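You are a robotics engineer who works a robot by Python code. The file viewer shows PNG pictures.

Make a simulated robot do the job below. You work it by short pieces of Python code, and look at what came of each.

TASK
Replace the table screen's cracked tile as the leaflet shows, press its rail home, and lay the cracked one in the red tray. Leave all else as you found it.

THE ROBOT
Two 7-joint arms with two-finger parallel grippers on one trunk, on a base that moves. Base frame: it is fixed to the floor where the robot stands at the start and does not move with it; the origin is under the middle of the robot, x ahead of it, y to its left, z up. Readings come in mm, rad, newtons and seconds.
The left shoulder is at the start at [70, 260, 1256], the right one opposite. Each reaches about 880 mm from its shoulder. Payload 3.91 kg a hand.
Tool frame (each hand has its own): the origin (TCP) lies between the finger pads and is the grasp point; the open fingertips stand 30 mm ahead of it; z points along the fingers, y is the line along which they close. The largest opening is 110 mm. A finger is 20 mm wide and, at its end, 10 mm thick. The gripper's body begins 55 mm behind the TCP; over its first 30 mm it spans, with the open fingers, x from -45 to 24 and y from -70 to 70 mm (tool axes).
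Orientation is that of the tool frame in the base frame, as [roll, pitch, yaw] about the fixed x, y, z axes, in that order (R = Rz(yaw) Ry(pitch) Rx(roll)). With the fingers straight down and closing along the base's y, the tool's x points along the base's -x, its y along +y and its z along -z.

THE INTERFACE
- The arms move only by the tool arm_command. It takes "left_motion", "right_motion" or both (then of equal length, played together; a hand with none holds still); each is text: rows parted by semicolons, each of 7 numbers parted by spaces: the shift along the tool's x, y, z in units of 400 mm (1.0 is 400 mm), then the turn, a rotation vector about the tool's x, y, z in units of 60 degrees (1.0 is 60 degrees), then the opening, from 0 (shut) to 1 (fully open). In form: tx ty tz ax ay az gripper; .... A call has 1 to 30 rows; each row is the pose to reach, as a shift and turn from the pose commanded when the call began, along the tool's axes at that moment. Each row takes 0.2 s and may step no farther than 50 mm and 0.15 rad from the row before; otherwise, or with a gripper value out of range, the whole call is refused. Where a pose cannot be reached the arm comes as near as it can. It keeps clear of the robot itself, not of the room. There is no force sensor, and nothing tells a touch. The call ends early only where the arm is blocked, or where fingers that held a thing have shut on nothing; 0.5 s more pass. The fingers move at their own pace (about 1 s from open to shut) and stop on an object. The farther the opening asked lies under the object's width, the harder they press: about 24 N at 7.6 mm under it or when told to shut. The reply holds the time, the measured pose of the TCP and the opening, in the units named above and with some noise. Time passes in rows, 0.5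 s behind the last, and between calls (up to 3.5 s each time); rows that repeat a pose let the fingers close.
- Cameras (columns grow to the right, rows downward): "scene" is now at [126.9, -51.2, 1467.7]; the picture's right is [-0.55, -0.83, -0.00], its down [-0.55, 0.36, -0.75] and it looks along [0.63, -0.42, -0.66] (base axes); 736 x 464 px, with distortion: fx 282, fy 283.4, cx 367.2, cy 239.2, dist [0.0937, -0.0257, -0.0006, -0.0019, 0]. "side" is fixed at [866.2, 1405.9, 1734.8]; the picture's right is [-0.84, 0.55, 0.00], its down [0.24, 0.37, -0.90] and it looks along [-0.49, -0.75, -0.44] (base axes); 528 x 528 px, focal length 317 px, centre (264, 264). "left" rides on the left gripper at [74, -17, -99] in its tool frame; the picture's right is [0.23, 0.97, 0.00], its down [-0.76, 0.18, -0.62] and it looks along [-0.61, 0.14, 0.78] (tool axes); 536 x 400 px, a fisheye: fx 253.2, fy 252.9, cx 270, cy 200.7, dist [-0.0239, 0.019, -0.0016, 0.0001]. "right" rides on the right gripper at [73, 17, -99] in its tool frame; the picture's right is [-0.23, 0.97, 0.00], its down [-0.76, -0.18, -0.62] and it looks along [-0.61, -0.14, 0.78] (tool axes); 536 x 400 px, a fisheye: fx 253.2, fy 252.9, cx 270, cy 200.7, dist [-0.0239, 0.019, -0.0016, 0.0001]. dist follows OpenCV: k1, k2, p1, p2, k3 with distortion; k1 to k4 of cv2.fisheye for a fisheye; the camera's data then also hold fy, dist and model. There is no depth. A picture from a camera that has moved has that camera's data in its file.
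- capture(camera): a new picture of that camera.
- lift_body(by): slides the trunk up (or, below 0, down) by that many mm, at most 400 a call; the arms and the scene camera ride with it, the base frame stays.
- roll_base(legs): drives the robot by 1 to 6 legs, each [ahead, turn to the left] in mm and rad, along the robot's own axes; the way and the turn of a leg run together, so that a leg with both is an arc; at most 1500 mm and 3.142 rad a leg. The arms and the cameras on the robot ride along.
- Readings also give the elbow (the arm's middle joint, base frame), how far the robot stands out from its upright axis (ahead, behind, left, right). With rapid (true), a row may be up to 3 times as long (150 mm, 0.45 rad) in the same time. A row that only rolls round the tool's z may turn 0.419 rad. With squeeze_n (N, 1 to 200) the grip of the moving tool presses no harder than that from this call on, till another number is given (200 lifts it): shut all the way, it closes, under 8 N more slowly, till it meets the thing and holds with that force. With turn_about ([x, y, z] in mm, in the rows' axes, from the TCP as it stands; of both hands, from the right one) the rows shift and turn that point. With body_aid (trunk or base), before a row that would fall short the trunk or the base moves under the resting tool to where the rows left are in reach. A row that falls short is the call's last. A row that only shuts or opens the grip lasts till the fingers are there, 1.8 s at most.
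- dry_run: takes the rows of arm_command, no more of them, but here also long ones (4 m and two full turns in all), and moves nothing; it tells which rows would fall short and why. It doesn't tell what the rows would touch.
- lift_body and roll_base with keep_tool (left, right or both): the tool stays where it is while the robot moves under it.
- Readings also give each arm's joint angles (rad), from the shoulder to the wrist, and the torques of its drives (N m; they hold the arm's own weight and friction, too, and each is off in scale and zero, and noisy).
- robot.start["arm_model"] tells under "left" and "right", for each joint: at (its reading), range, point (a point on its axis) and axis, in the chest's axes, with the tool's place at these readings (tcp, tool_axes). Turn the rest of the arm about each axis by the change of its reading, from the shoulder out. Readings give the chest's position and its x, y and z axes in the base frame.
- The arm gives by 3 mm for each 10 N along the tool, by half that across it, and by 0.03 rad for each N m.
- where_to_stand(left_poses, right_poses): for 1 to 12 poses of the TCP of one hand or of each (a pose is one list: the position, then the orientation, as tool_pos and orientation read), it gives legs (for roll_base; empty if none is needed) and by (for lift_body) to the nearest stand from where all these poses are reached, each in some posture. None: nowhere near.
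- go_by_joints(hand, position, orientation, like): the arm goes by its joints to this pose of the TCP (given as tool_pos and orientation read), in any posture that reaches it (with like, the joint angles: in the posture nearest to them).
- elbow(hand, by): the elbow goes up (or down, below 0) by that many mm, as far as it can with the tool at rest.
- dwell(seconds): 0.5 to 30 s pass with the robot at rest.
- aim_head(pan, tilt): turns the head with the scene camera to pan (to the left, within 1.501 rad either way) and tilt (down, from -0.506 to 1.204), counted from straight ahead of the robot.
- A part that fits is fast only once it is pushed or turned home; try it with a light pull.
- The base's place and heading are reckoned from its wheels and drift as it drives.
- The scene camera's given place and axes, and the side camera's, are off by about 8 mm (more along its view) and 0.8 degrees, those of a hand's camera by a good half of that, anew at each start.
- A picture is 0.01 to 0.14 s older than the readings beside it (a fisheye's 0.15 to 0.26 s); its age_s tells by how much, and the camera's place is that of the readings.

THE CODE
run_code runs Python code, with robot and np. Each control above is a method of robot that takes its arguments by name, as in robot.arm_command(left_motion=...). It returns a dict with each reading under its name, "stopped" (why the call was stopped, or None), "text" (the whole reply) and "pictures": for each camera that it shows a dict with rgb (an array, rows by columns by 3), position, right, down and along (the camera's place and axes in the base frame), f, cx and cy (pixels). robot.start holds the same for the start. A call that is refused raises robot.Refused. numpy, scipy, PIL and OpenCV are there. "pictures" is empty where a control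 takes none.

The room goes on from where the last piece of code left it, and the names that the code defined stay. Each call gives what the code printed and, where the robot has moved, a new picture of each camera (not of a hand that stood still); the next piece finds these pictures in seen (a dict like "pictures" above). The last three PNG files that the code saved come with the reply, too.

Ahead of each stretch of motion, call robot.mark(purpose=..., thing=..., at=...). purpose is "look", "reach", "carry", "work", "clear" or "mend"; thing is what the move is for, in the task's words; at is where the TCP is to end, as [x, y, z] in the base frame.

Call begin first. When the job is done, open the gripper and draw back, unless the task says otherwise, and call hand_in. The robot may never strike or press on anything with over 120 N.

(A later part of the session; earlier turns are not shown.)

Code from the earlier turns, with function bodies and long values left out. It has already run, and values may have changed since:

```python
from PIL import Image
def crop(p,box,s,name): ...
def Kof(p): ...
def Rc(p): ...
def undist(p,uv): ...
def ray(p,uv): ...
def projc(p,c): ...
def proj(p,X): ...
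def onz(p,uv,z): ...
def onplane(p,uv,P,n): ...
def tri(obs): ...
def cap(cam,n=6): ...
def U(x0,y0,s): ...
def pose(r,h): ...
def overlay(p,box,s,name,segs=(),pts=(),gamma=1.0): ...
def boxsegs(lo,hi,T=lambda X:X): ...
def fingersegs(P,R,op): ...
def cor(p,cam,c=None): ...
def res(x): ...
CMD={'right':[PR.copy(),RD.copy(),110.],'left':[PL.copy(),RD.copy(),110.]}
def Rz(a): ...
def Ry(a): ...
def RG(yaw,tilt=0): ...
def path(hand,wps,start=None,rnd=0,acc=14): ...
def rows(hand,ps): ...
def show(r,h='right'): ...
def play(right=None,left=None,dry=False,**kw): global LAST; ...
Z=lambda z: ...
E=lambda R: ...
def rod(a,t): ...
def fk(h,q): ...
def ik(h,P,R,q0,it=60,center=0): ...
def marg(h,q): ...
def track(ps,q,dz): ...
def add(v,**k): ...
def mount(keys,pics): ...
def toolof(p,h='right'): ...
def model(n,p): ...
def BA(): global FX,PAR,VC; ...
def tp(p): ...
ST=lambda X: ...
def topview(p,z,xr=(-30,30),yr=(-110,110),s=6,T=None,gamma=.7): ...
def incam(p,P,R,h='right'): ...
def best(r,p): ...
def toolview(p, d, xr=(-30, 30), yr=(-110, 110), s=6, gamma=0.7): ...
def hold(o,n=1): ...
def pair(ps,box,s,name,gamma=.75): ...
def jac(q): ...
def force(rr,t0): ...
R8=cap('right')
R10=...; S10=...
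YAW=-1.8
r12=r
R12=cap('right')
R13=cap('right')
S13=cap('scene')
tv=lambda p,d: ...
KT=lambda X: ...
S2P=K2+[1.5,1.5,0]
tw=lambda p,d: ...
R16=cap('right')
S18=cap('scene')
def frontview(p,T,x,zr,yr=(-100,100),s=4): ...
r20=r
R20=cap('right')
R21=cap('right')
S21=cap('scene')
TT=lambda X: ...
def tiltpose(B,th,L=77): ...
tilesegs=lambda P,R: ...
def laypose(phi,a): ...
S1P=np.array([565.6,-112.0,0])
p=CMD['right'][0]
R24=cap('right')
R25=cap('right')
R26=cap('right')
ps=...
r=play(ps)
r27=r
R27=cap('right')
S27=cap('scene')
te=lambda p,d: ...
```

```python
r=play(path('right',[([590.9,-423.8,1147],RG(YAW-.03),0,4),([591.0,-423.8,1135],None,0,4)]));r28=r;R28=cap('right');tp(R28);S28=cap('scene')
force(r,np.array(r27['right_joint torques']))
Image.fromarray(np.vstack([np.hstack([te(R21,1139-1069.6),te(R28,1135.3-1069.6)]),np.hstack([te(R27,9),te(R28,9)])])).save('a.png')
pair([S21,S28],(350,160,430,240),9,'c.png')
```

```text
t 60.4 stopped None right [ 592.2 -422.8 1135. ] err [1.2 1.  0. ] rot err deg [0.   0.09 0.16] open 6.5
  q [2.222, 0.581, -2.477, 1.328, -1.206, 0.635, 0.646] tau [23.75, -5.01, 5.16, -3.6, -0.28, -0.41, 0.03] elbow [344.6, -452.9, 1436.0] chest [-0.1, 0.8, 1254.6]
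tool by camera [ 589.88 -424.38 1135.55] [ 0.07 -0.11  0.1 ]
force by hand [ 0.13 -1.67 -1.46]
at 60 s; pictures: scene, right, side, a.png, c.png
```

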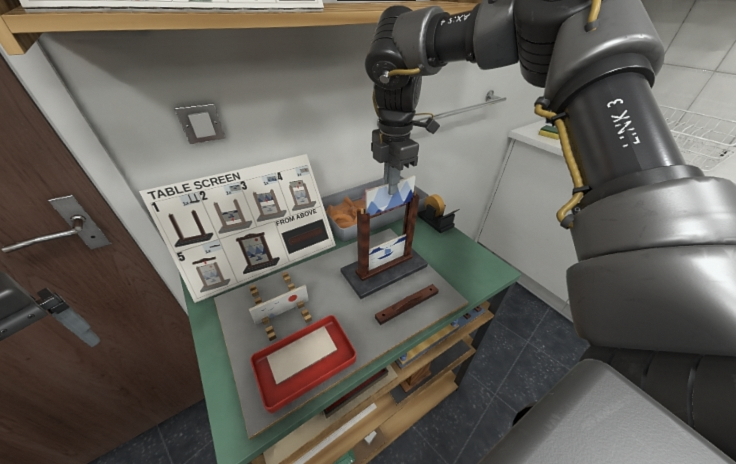

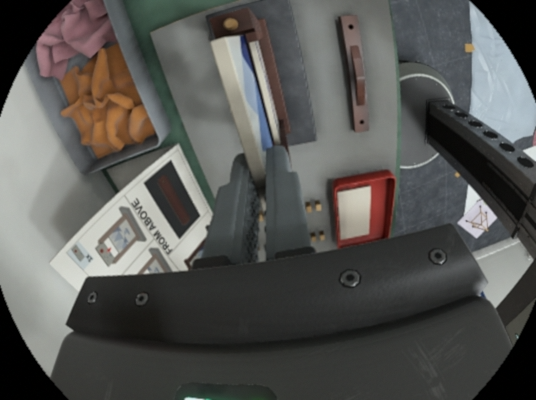

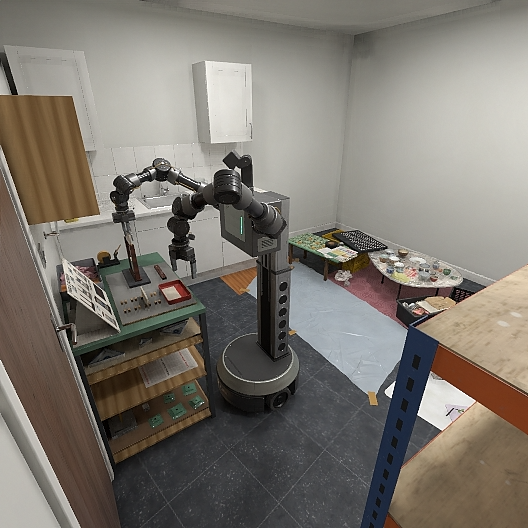

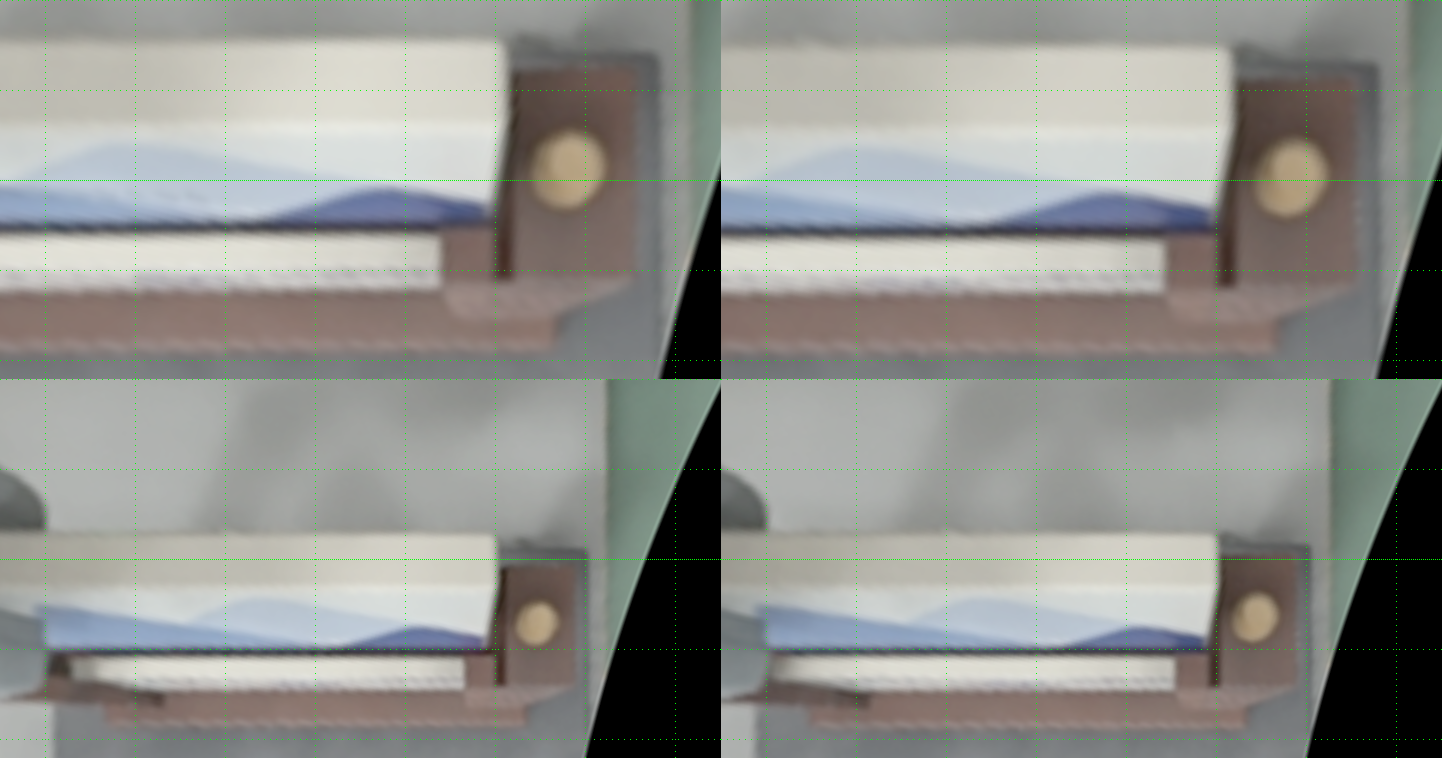

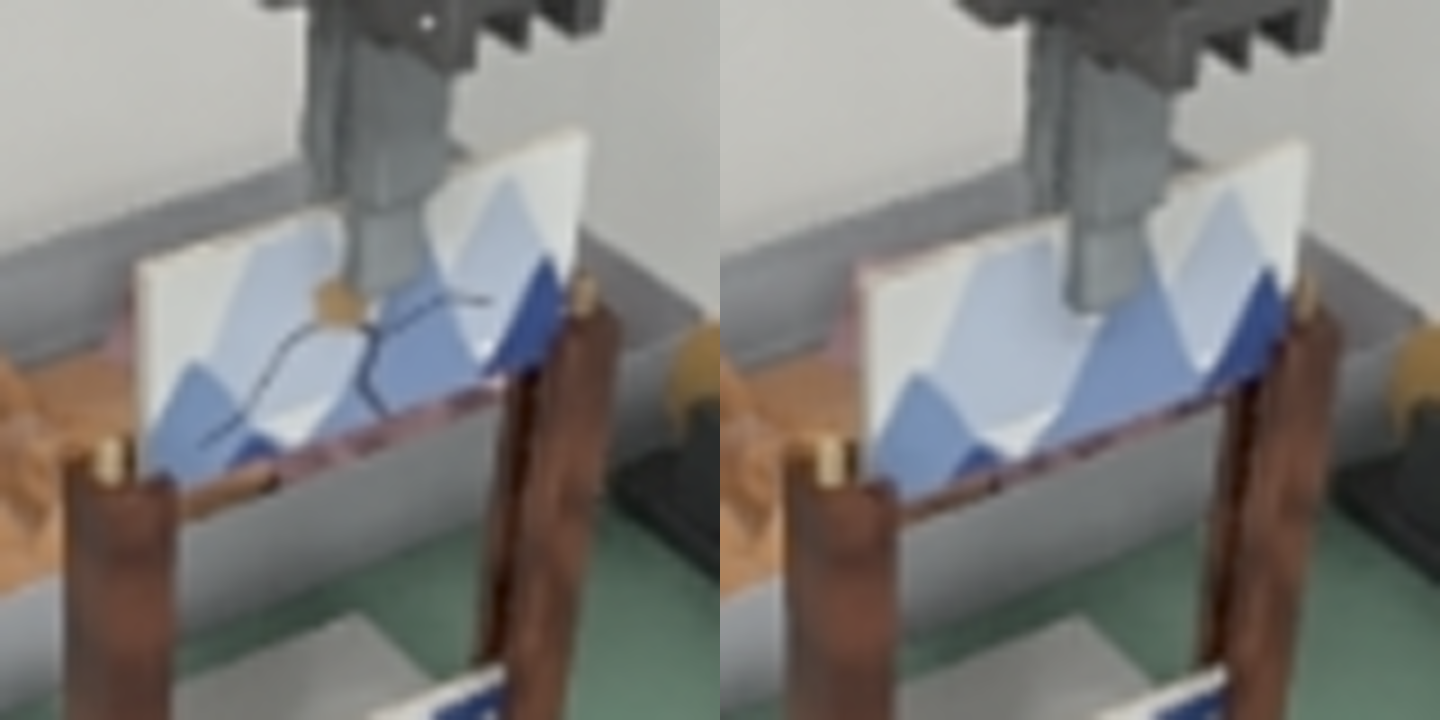

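```python
r=play(path('right',[([590.7,-423.1,1120],RG(YAW),0,7),([590.6,-423,1026],None,0,15),([590.6,-423,1017.5],None,0,4)]));r29=r;R29=cap('right');tp(R29);S29=cap('scene')
force(r,np.array(r20['right_joint torques']))
Image.fromarray(np.vstack([tv(R20,9),tv(R29,9)])).save('a.png')
Image.fromarray(np.hstack([frontview(cor(p,'scene'),ST,-3.5,(840,1100),(-90,90),3) for p in(S18,S29)])).save('b.png')
```

```text
t 63.1 stopped None right [ 592.2 -423.3 1016.3] err [ 1.6 -0.3 -1.2] rot err deg [-0.11  0.09  0.13] open 6.5
  q [1.932, 0.688, -2.239, 1.347, -1.206, 0.361, 0.663] tau [25.38, -3.45, 5.59, -1.59, -0.37, 0.45, -0.07] elbow [363.3, -481.8, 1344.2] chest [2.0, -0.5, 1256.3]
tool by camera [ 588.43 -423.5  1018.21] [-0.04 -0.13  0.  ]
force by hand [-2.24  0.16  2.35]
at 63 s; pictures: scene, right, side, a.png, b.png
```

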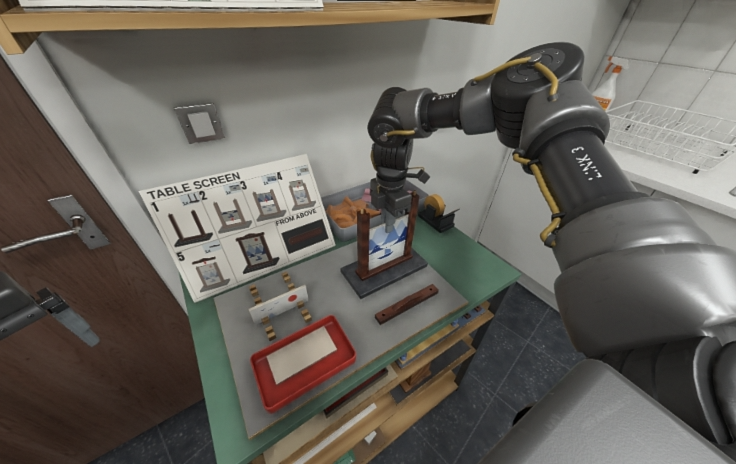

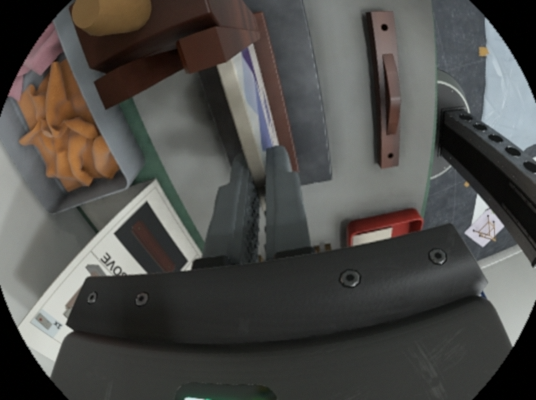

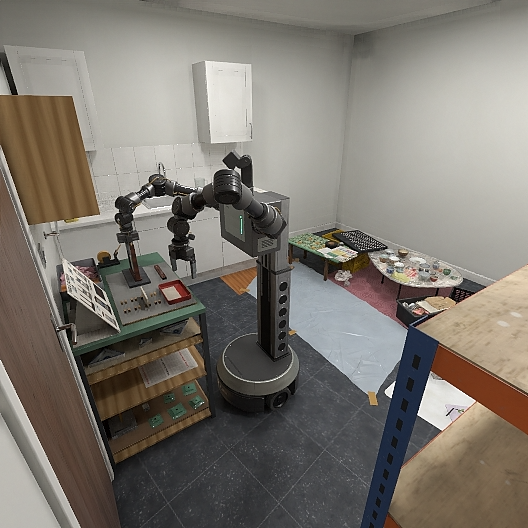

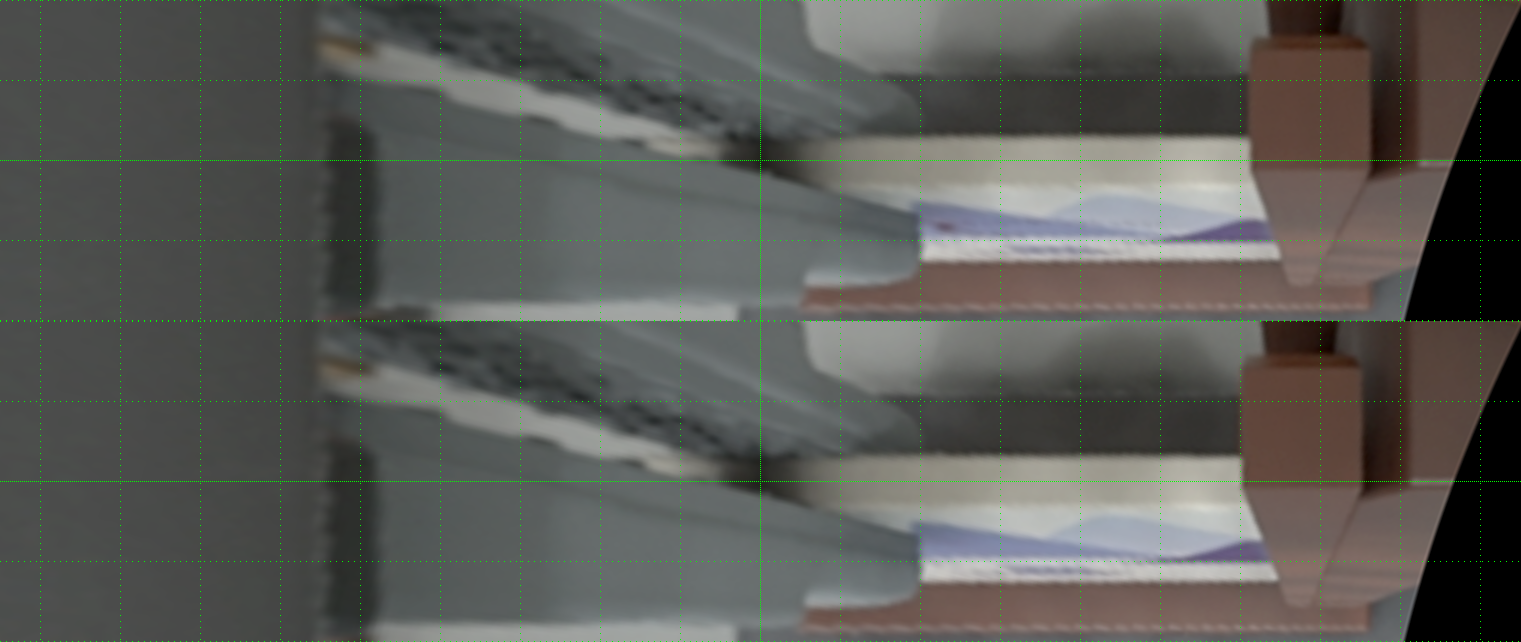

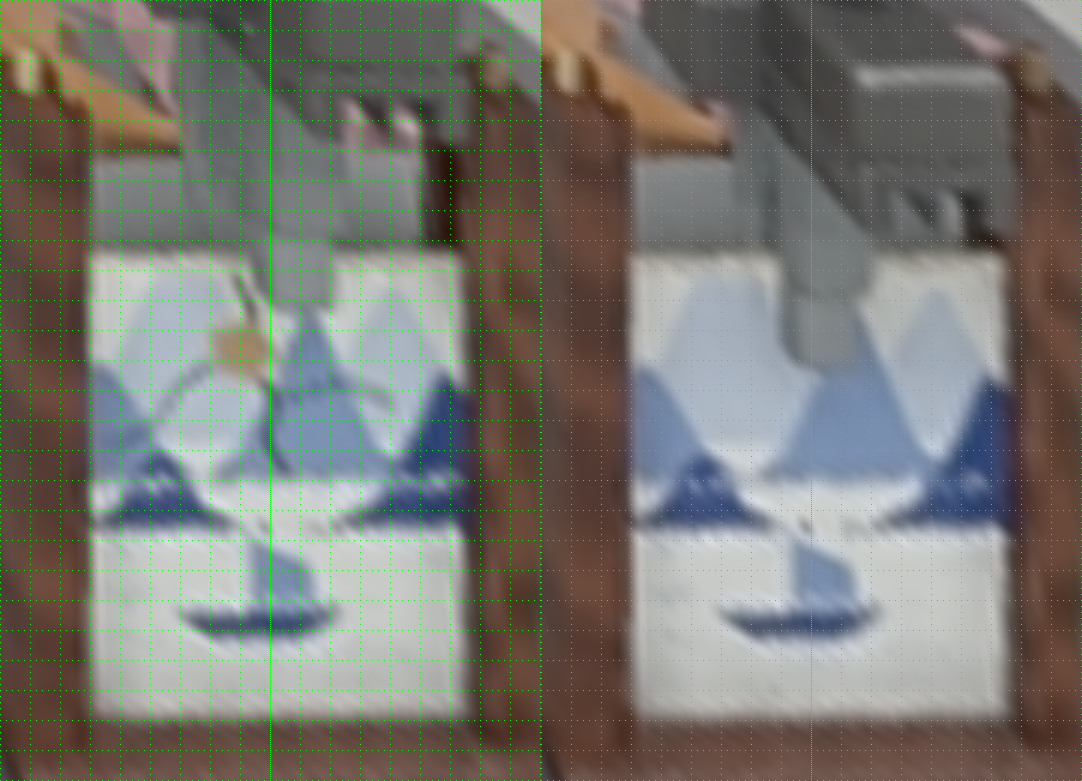

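```python
robot.mark(purpose='clear',thing='new tile',at=[591,-423,1142])
r=play(hold(21,2))
if r['right_opening']>18:
    robot.mark(purpose='reach',thing='top tile',at=(S2P+Z(898)).tolist())
    ps=path('right',[([590.8,-423,1142],None,21,32),([598,-260,1135],None,21,45),(S2P+Z(955),RG(YAW+.1),21,48),(S2P+Z(898),None,21,16)],rnd=9)
    r=play(ps);r30=r;R30=cap('right');tp(R30);S30=cap('scene')
    Image.fromarray(np.vstack([tv(R16,9),tv(R30,9)])).save('a.png')
```

```text
t 63.9 stopped None right [ 592.  -423.2 1016.4] err [ 1.4 -0.2 -1.1] rot err deg [-0.11  0.09  0.01] open 21.2
  q [1.932, 0.686, -2.241, 1.346, -1.206, 0.363, 0.663] tau [23.56, -3.93, 5.96, -2.36, 0.07, -0.07, -0.01] elbow [363.3, -481.8, 1344.2] chest [1.7, -0.5, 1256.3]
t 68.1 stopped None right [ 615.4 -113.1  898.9] err [-0.28  0.28  0.9 ] rot err deg [-0.11  0.09 -0.09] open 21.2
  q [1.641, 0.056, -2.178, 1.126, -1.044, 0.311, 1.164] tau [28.26, -0.18, 5.02, -1.95, 0.03, 0.02, 0.04] elbow [450.4, -257.3, 1267.8] chest [0.2, 0.5, 1253.9]
tool by camera [ 614.49 -113.07  899.07] [-0.07 -0.12 -0.05]
at 68 s; pictures: scene, right, side, a.png
```

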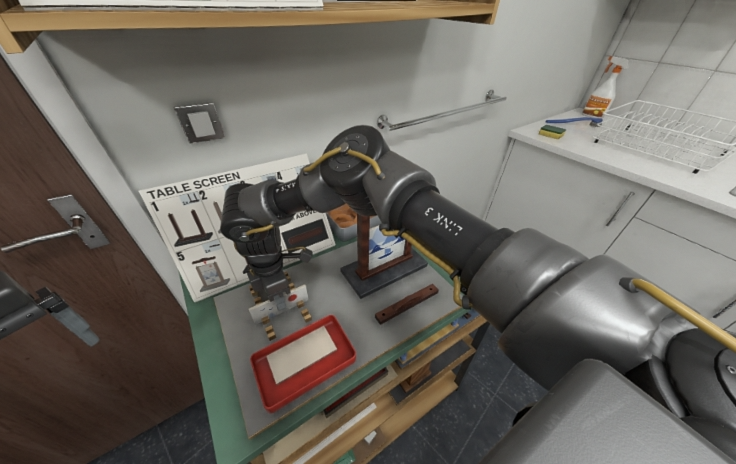

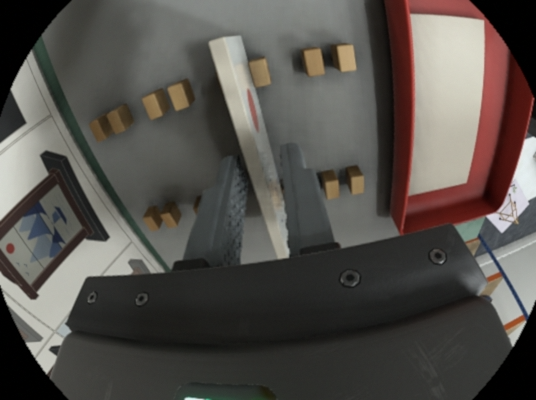

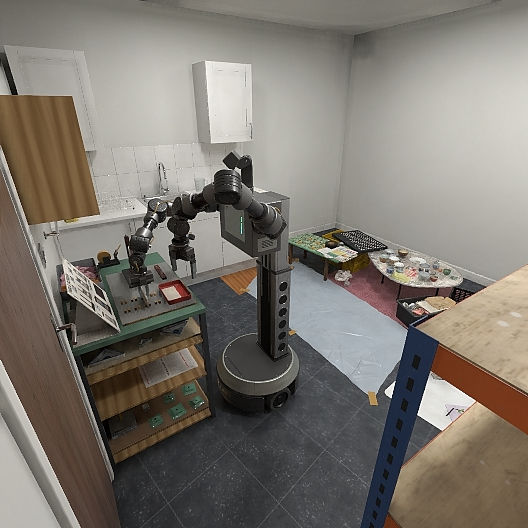

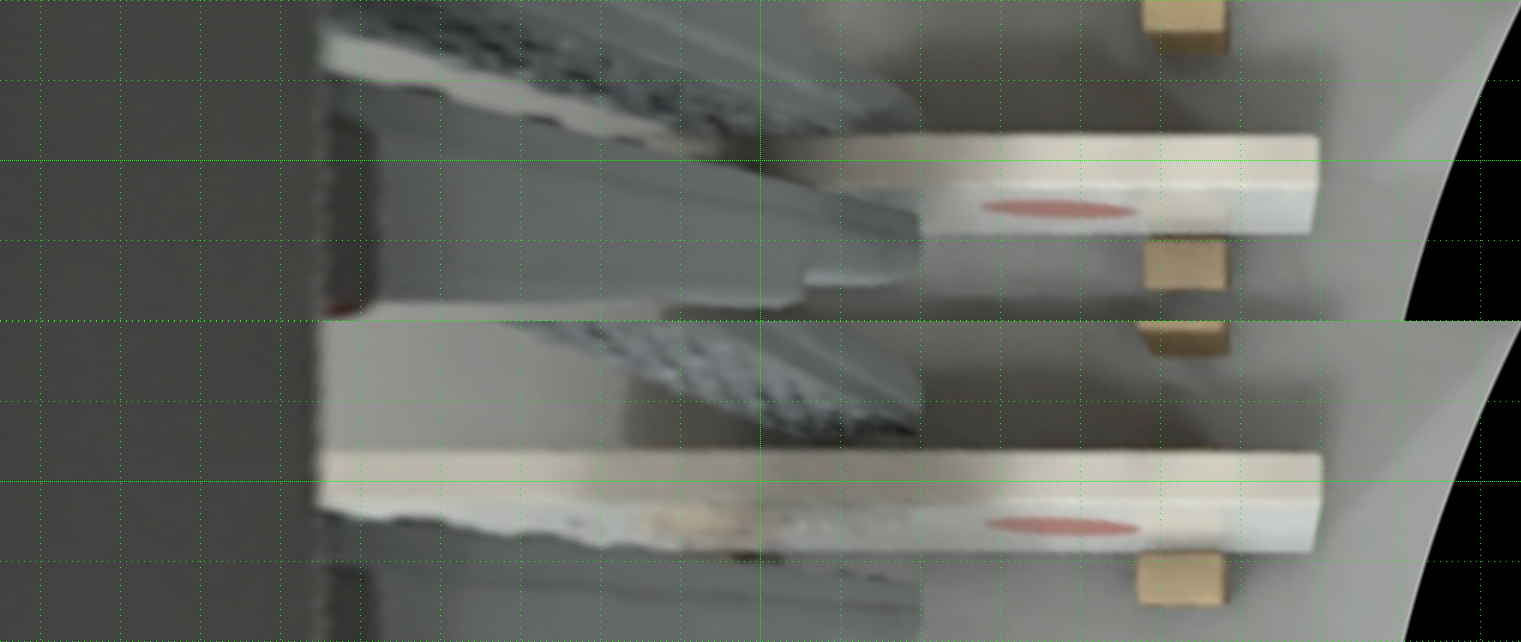

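```python
r=play(hold(0,3))
robot.mark(purpose='carry',thing='top tile',at=[591,-423,1077])
r=play(path('right',[(S2P+Z(920),None,0,9)]));r31=r;R31=cap('right')
Image.fromarray(np.vstack([tv(R13,9),tv(R31,9)])).save('a.png')
```

```text
t 69.3 stopped None right [ 615.6 -113.   899.1] err [-0.08  0.38  1.1 ] rot err deg [-0.11  0.09 -0.09] open 6.4
  q [1.641, 0.056, -2.178, 1.126, -1.044, 0.311, 1.164] tau [27.23, -0.26, 5.16, -1.54, -0.02, 0.14, 0.0] elbow [450.5, -255.1, 1261.6] chest [0.2, 0.5, 1253.8]
t 70.4 stopped None right [ 614.8 -113.4  920.4] err [-0.88 -0.02  0.4 ] rot err deg [-0.11  0.15 -0.09] open 6.4
  q [1.681, 0.07, -2.155, 1.159, -1.075, 0.323, 1.169] tau [28.81, -0.6, 5.27, -2.81, -0.02, -0.02, -0.06] elbow [449.1, -259.0, 1279.1] chest [0.3, 0.4, 1253.8]
at 70 s; pictures: scene, right, side, a.png
```

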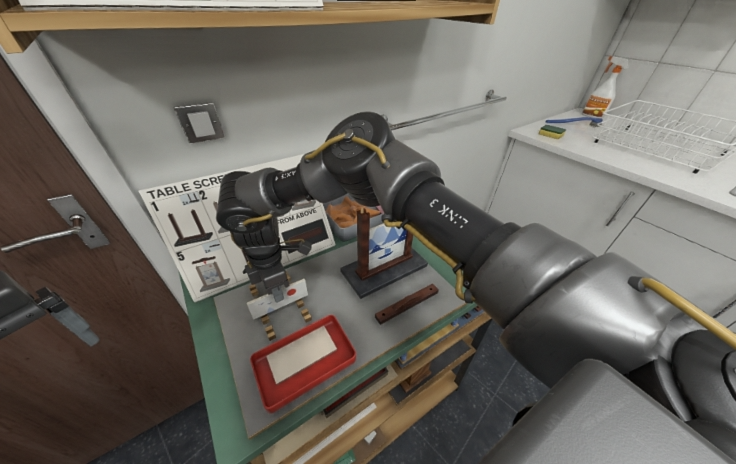

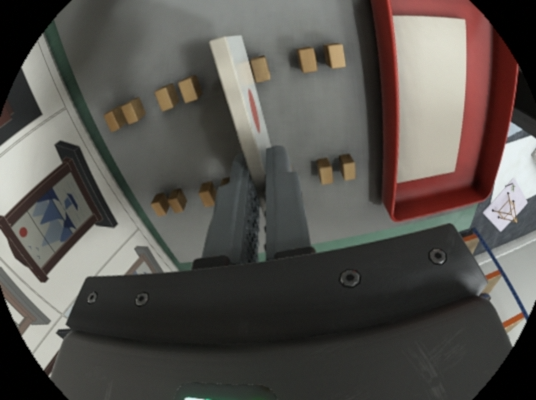

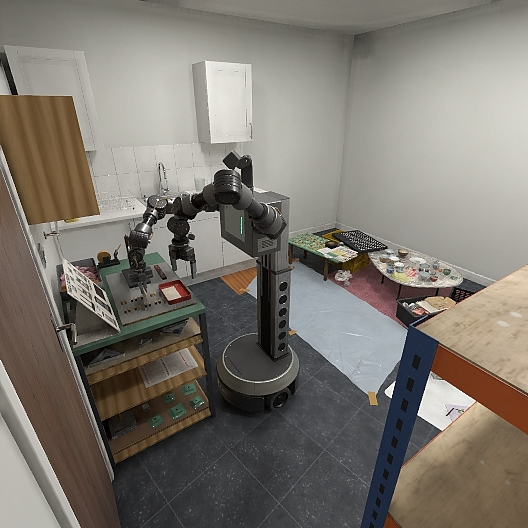

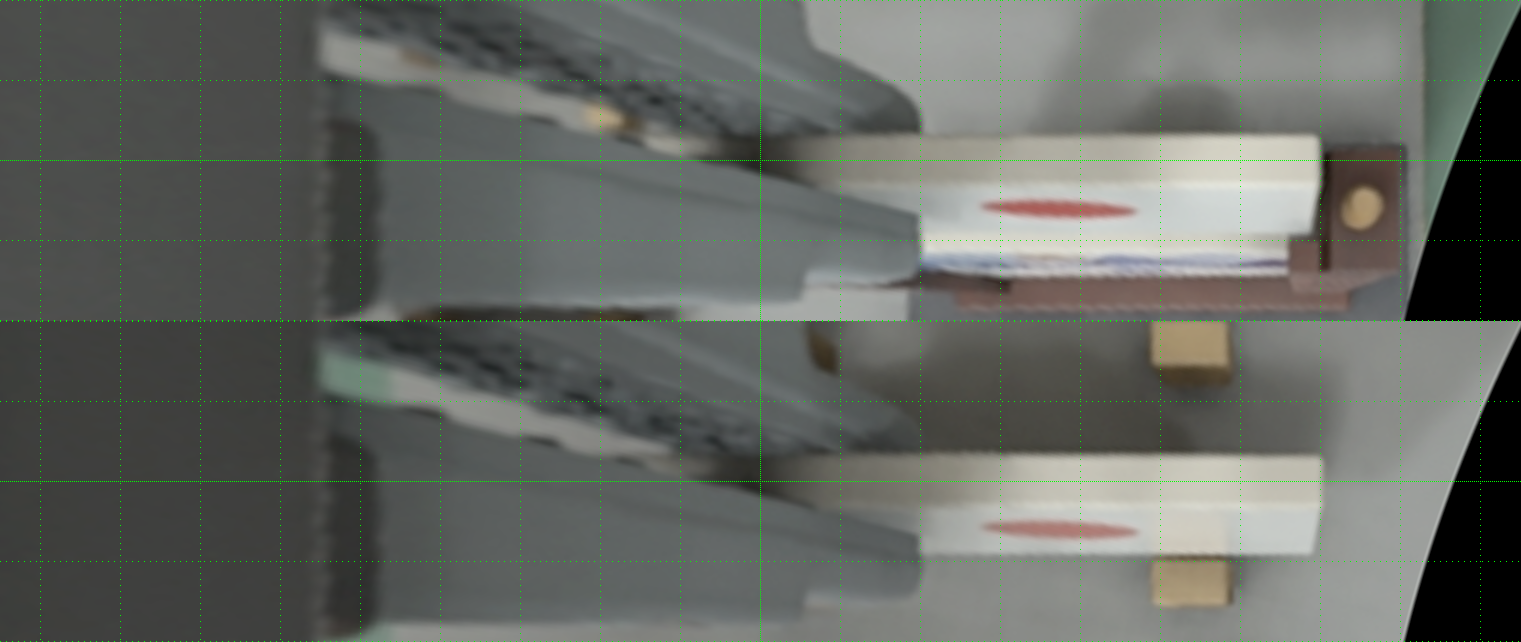

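```python
ps=path('right',[(S2P+Z(975),None,0,35),([598,-220,1168],RG(YAW),0,48),([590.8,-410,1177],None,0,45),([590.8,-423.1,1172],None,0,12),([590.8,-423.1,1141],None,0,9)],rnd=6)
r=play(ps);r32=r;R32=cap('right');tp(R32);S32=cap('scene');z=best(r,R32)[0][2]
Image.fromarray(np.vstack([np.hstack([te(R13,1132.4-1069.6),te(R32,z-1069.6)])])).save('a.png')
Image.fromarray(np.vstack([toolview(p,z-858,xr=(-70,10),yr=(-130,130),s=5,gamma=.6) for p,z in((R13,1132.4),(R32,z))])).save('b.png')
pair([S13,S32],(350,160,430,240),9,'c.png')
```

```text
t 74.4 stopped None right [ 590.8 -421.5 1141.1] err [0.  1.6 0.1] rot err deg [-0.11  0.09  0.13] open 6.4
  q [2.213, 0.59, -2.417, 1.312, -1.274, 0.614, 0.62] tau [24.37, -5.6, 5.6, -3.41, 0.08, -0.08, 0.01] elbow [347.5, -451.6, 1432.4] chest [0.9, -0.7, 1255.3]
tool by camera [ 589.96 -421.81 1144.07] [-0.06 -0.08  0.08]
at 74 s; pictures: scene, right, side, a.png, b.png, c.png
```

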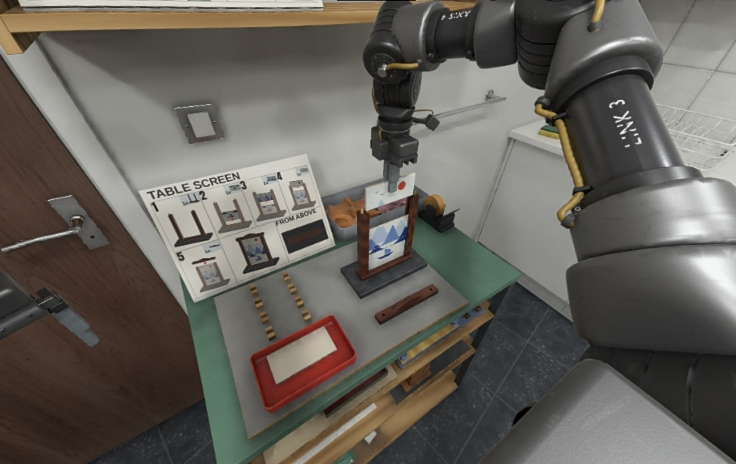

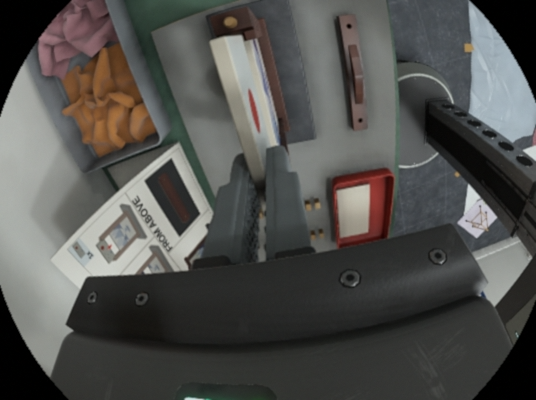

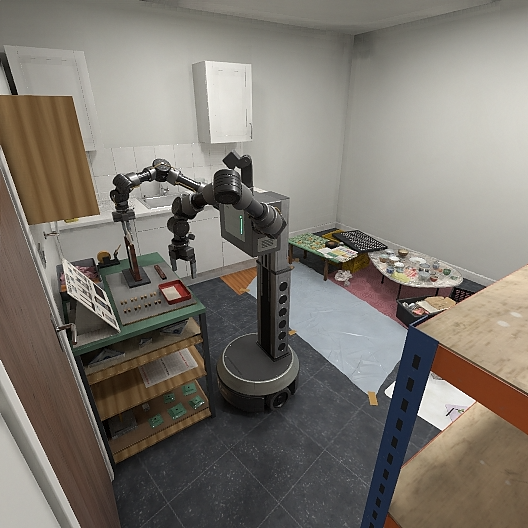

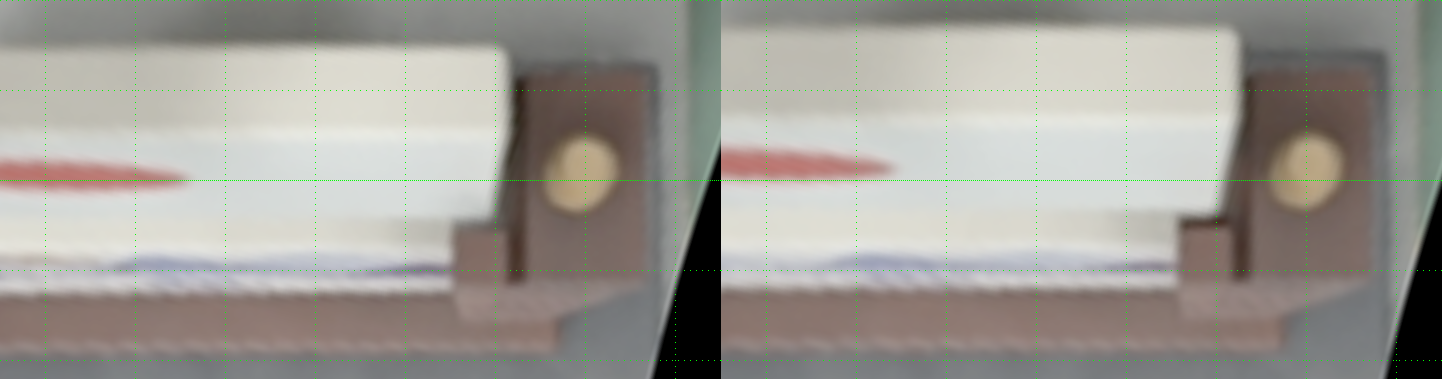

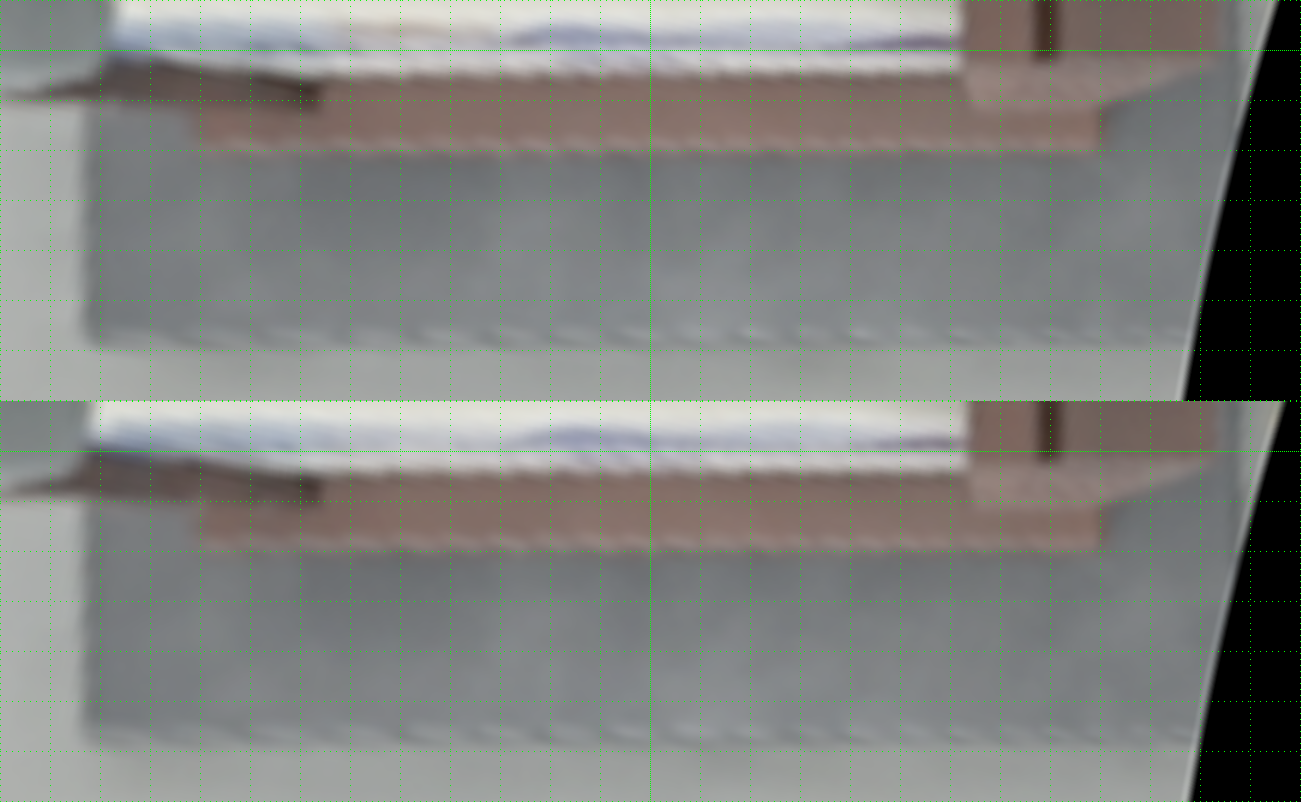

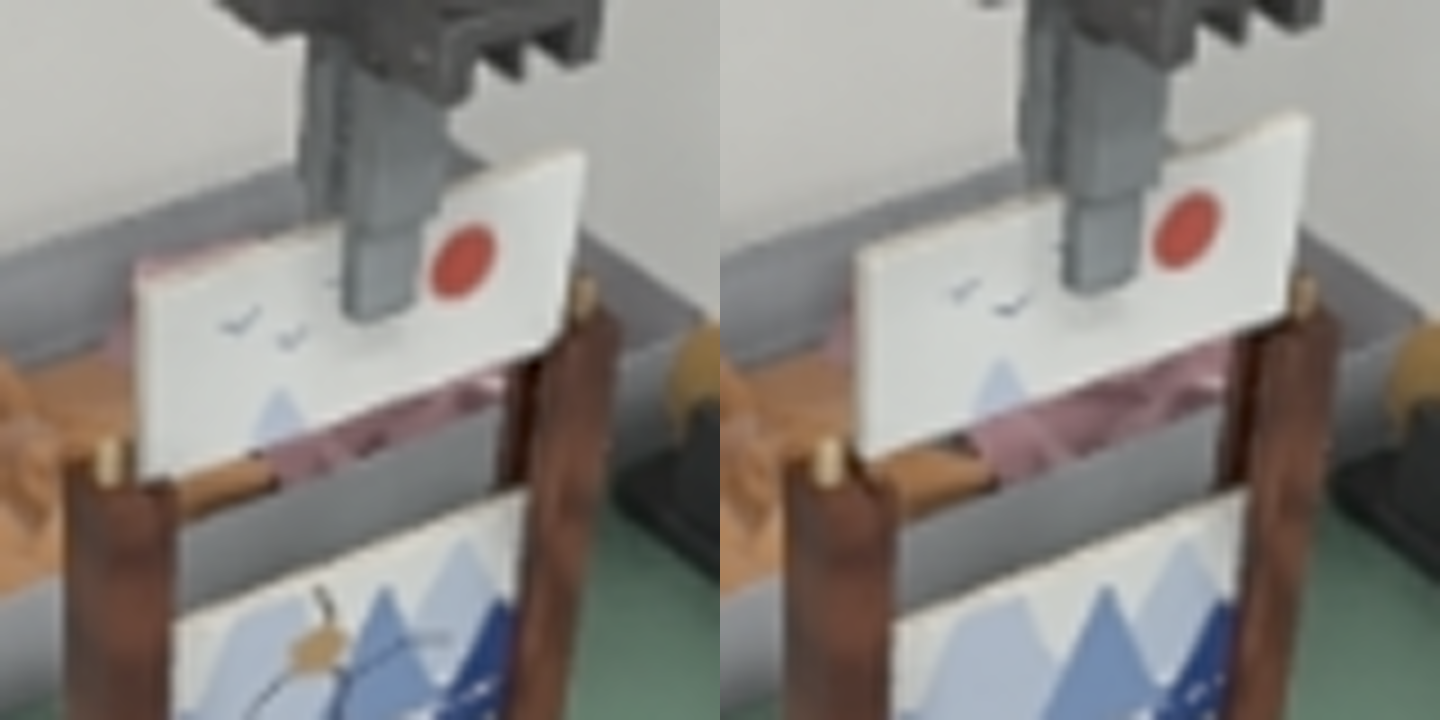

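```python
r=play(path('right',[([590.9,-423.1,1124],RG(YAW-.03),0,4)]));r33=r;R33=cap('right');tp(R33)
f=force(r,np.array(r32['right_joint torques']))
if np.linalg.norm(f)<5 and best(r,R33)[0][2]<1126.5:
    r=play(path('right',[([591.0,-423,1084],None,0,13),([591.0,-423,1075.8],None,0,4)]));force(r,np.array(r12['right_joint torques']))
r34=r;R34=cap('right');tp(R34);S34=cap('scene')
Image.fromarray(np.vstack([tv(R12,9),tv(R33,9),tv(R34,9)])).save('a.png')
Image.fromarray(np.hstack([frontview(cor(p,'scene'),ST,-3.5,(840,1100),(-90,90),3) for p in(S10,S34)])).save('b.png')
```

```text
t 75.8 stopped None right [ 589.6 -424.5 1122.8] err [-1.3 -1.4 -1.2] rot err deg [0.   0.09 0.16] open 6.4
  q [2.183, 0.607, -2.407, 1.325, -1.251, 0.585, 0.632] tau [23.74, -4.98, 4.31, -2.98, -0.42, -0.3, 0.05] elbow [346.4, -459.0, 1420.3] chest [0.6, -0.2, 1255.4]
tool by camera [ 589.06 -423.98 1125.97] [ 0.01 -0.12  0.12]
force by hand [-1.13 -1.84 -1.6 ]
t 77.4 stopped None right [ 591.4 -422.7 1075. ] err [ 0.4  0.3 -0.8] rot err deg [-0.11  0.09  0.16] open 6.4
  q [2.08, 0.648, -2.342, 1.356, -1.22, 0.482, 0.667] tau [24.16, -4.61, 6.29, -2.71, -0.36, 0.09, -0.01] elbow [356.2, -471.7, 1394.4] chest [1.0, -0.8, 1255.8]
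force by hand [ 0.33 -0.63  2.46]
tool by camera [ 590.8  -421.91 1076.78] [-0.05 -0.08  0.04]
at 77 s; pictures: scene, right, side, a.png, b.png
```

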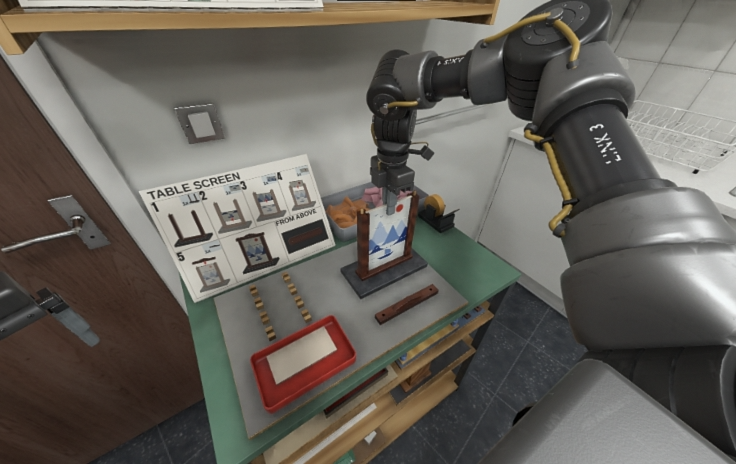

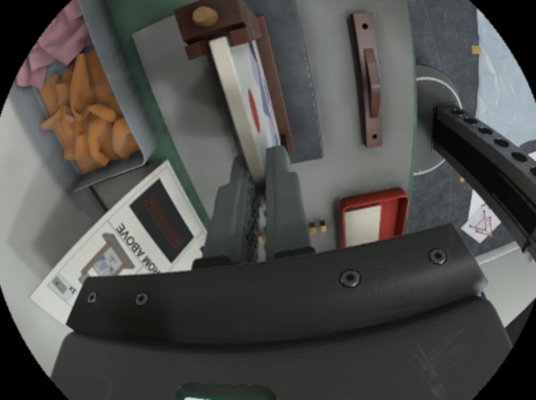

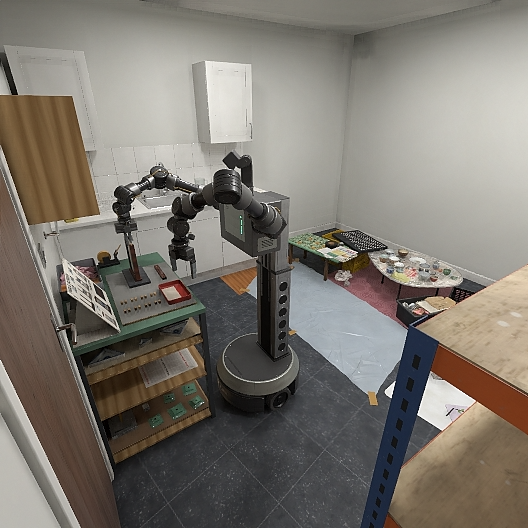

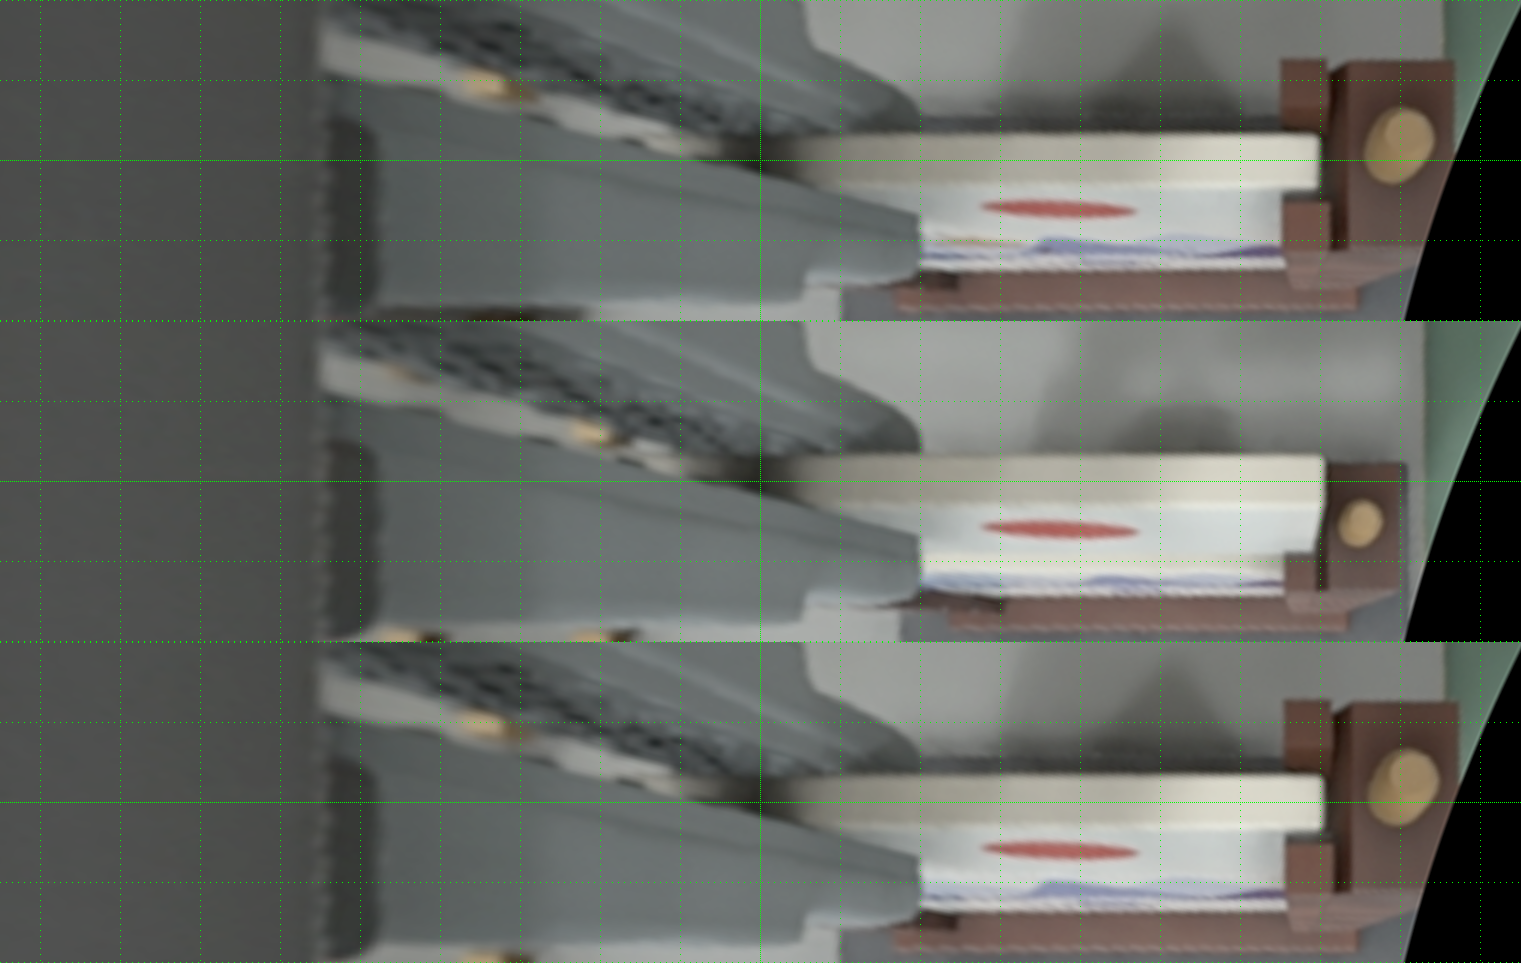

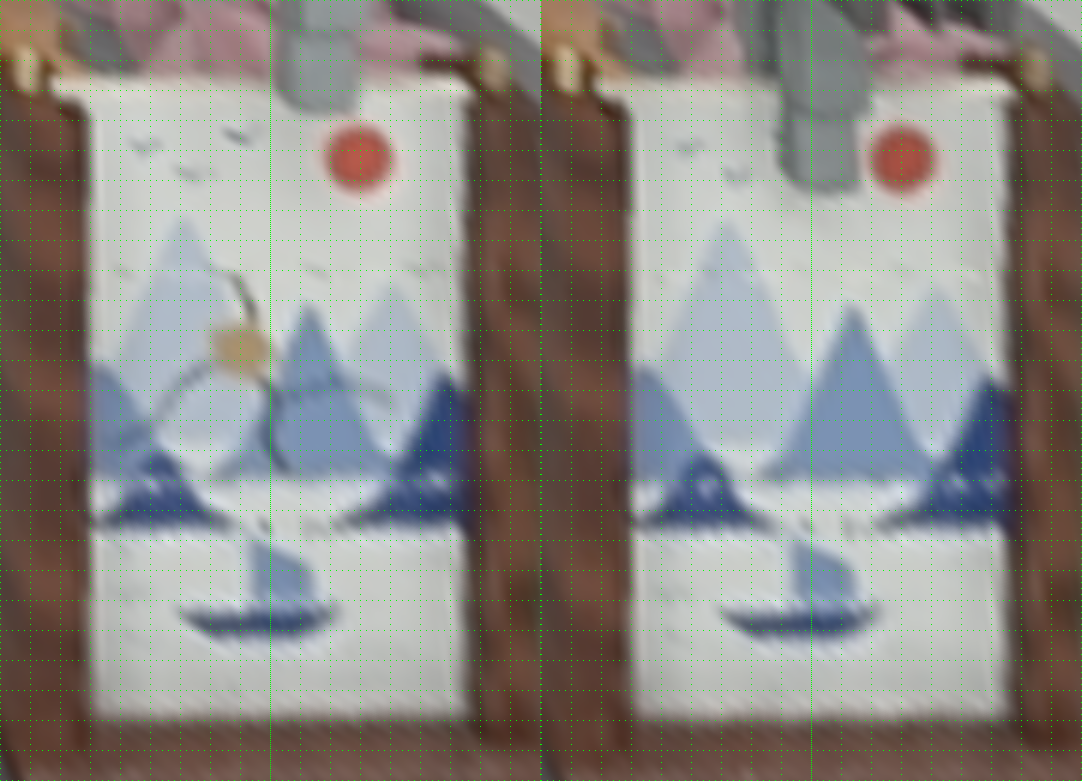

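```python
robot.mark(purpose='clear',thing='top tile',at=[591,-423,1130])
r=play(hold(24,2))
if r['right_opening']>18:
    RP=np.array([452.6,-399.4,0])
    robot.mark(purpose='reach',thing='rail',at=(RP+Z(860)).tolist())
    ps=path('right',[([591,-423,1135],None,40,25),([465,-403,1122],None,40,40),(RP+Z(1000),RG(-1.85),40,48),(RP+Z(885),None,40,48),(RP+Z(860),None,40,10)],rnd=9)
    r=play(ps);r35=r;R35=cap('right');tp(R35)
    Image.fromarray(np.vstack([toolview(p,16) for p in(R8,R35)])).save('a.png')
```

```text
t 78.4 stopped None right [ 590.9 -422.6 1075.5] err [-0.1  0.4 -0.3] rot err deg [-0.11  0.09  0.16] open 24.4
  q [2.08, 0.648, -2.342, 1.356, -1.22, 0.482, 0.667] tau [23.23, -5.35, 5.41, -2.57, -0.1, -0.02, -0.1] elbow [353.9, -472.8, 1390.9] chest [0.6, -0.6, 1255.8]
t 81.9 stopped None right [ 452.4 -398.5  863.4] err [-0.2  0.9  3.4] rot err deg [-0.29  0.04  0.23] open 40.6
  q [1.618, 0.923, -2.154, 1.845, -1.037, -0.115, 0.909] tau [16.57, -0.93, 5.85, 0.77, 0.23, 0.05, 0.01] elbow [318.8, -544.1, 1250.3] chest [-0.1, -0.1, 1256.7]
tool by camera [ 452.21 -398.73  863.97] [-0.08 -0.17  0.15]
at 82 s; pictures: scene, right, side, a.png
```

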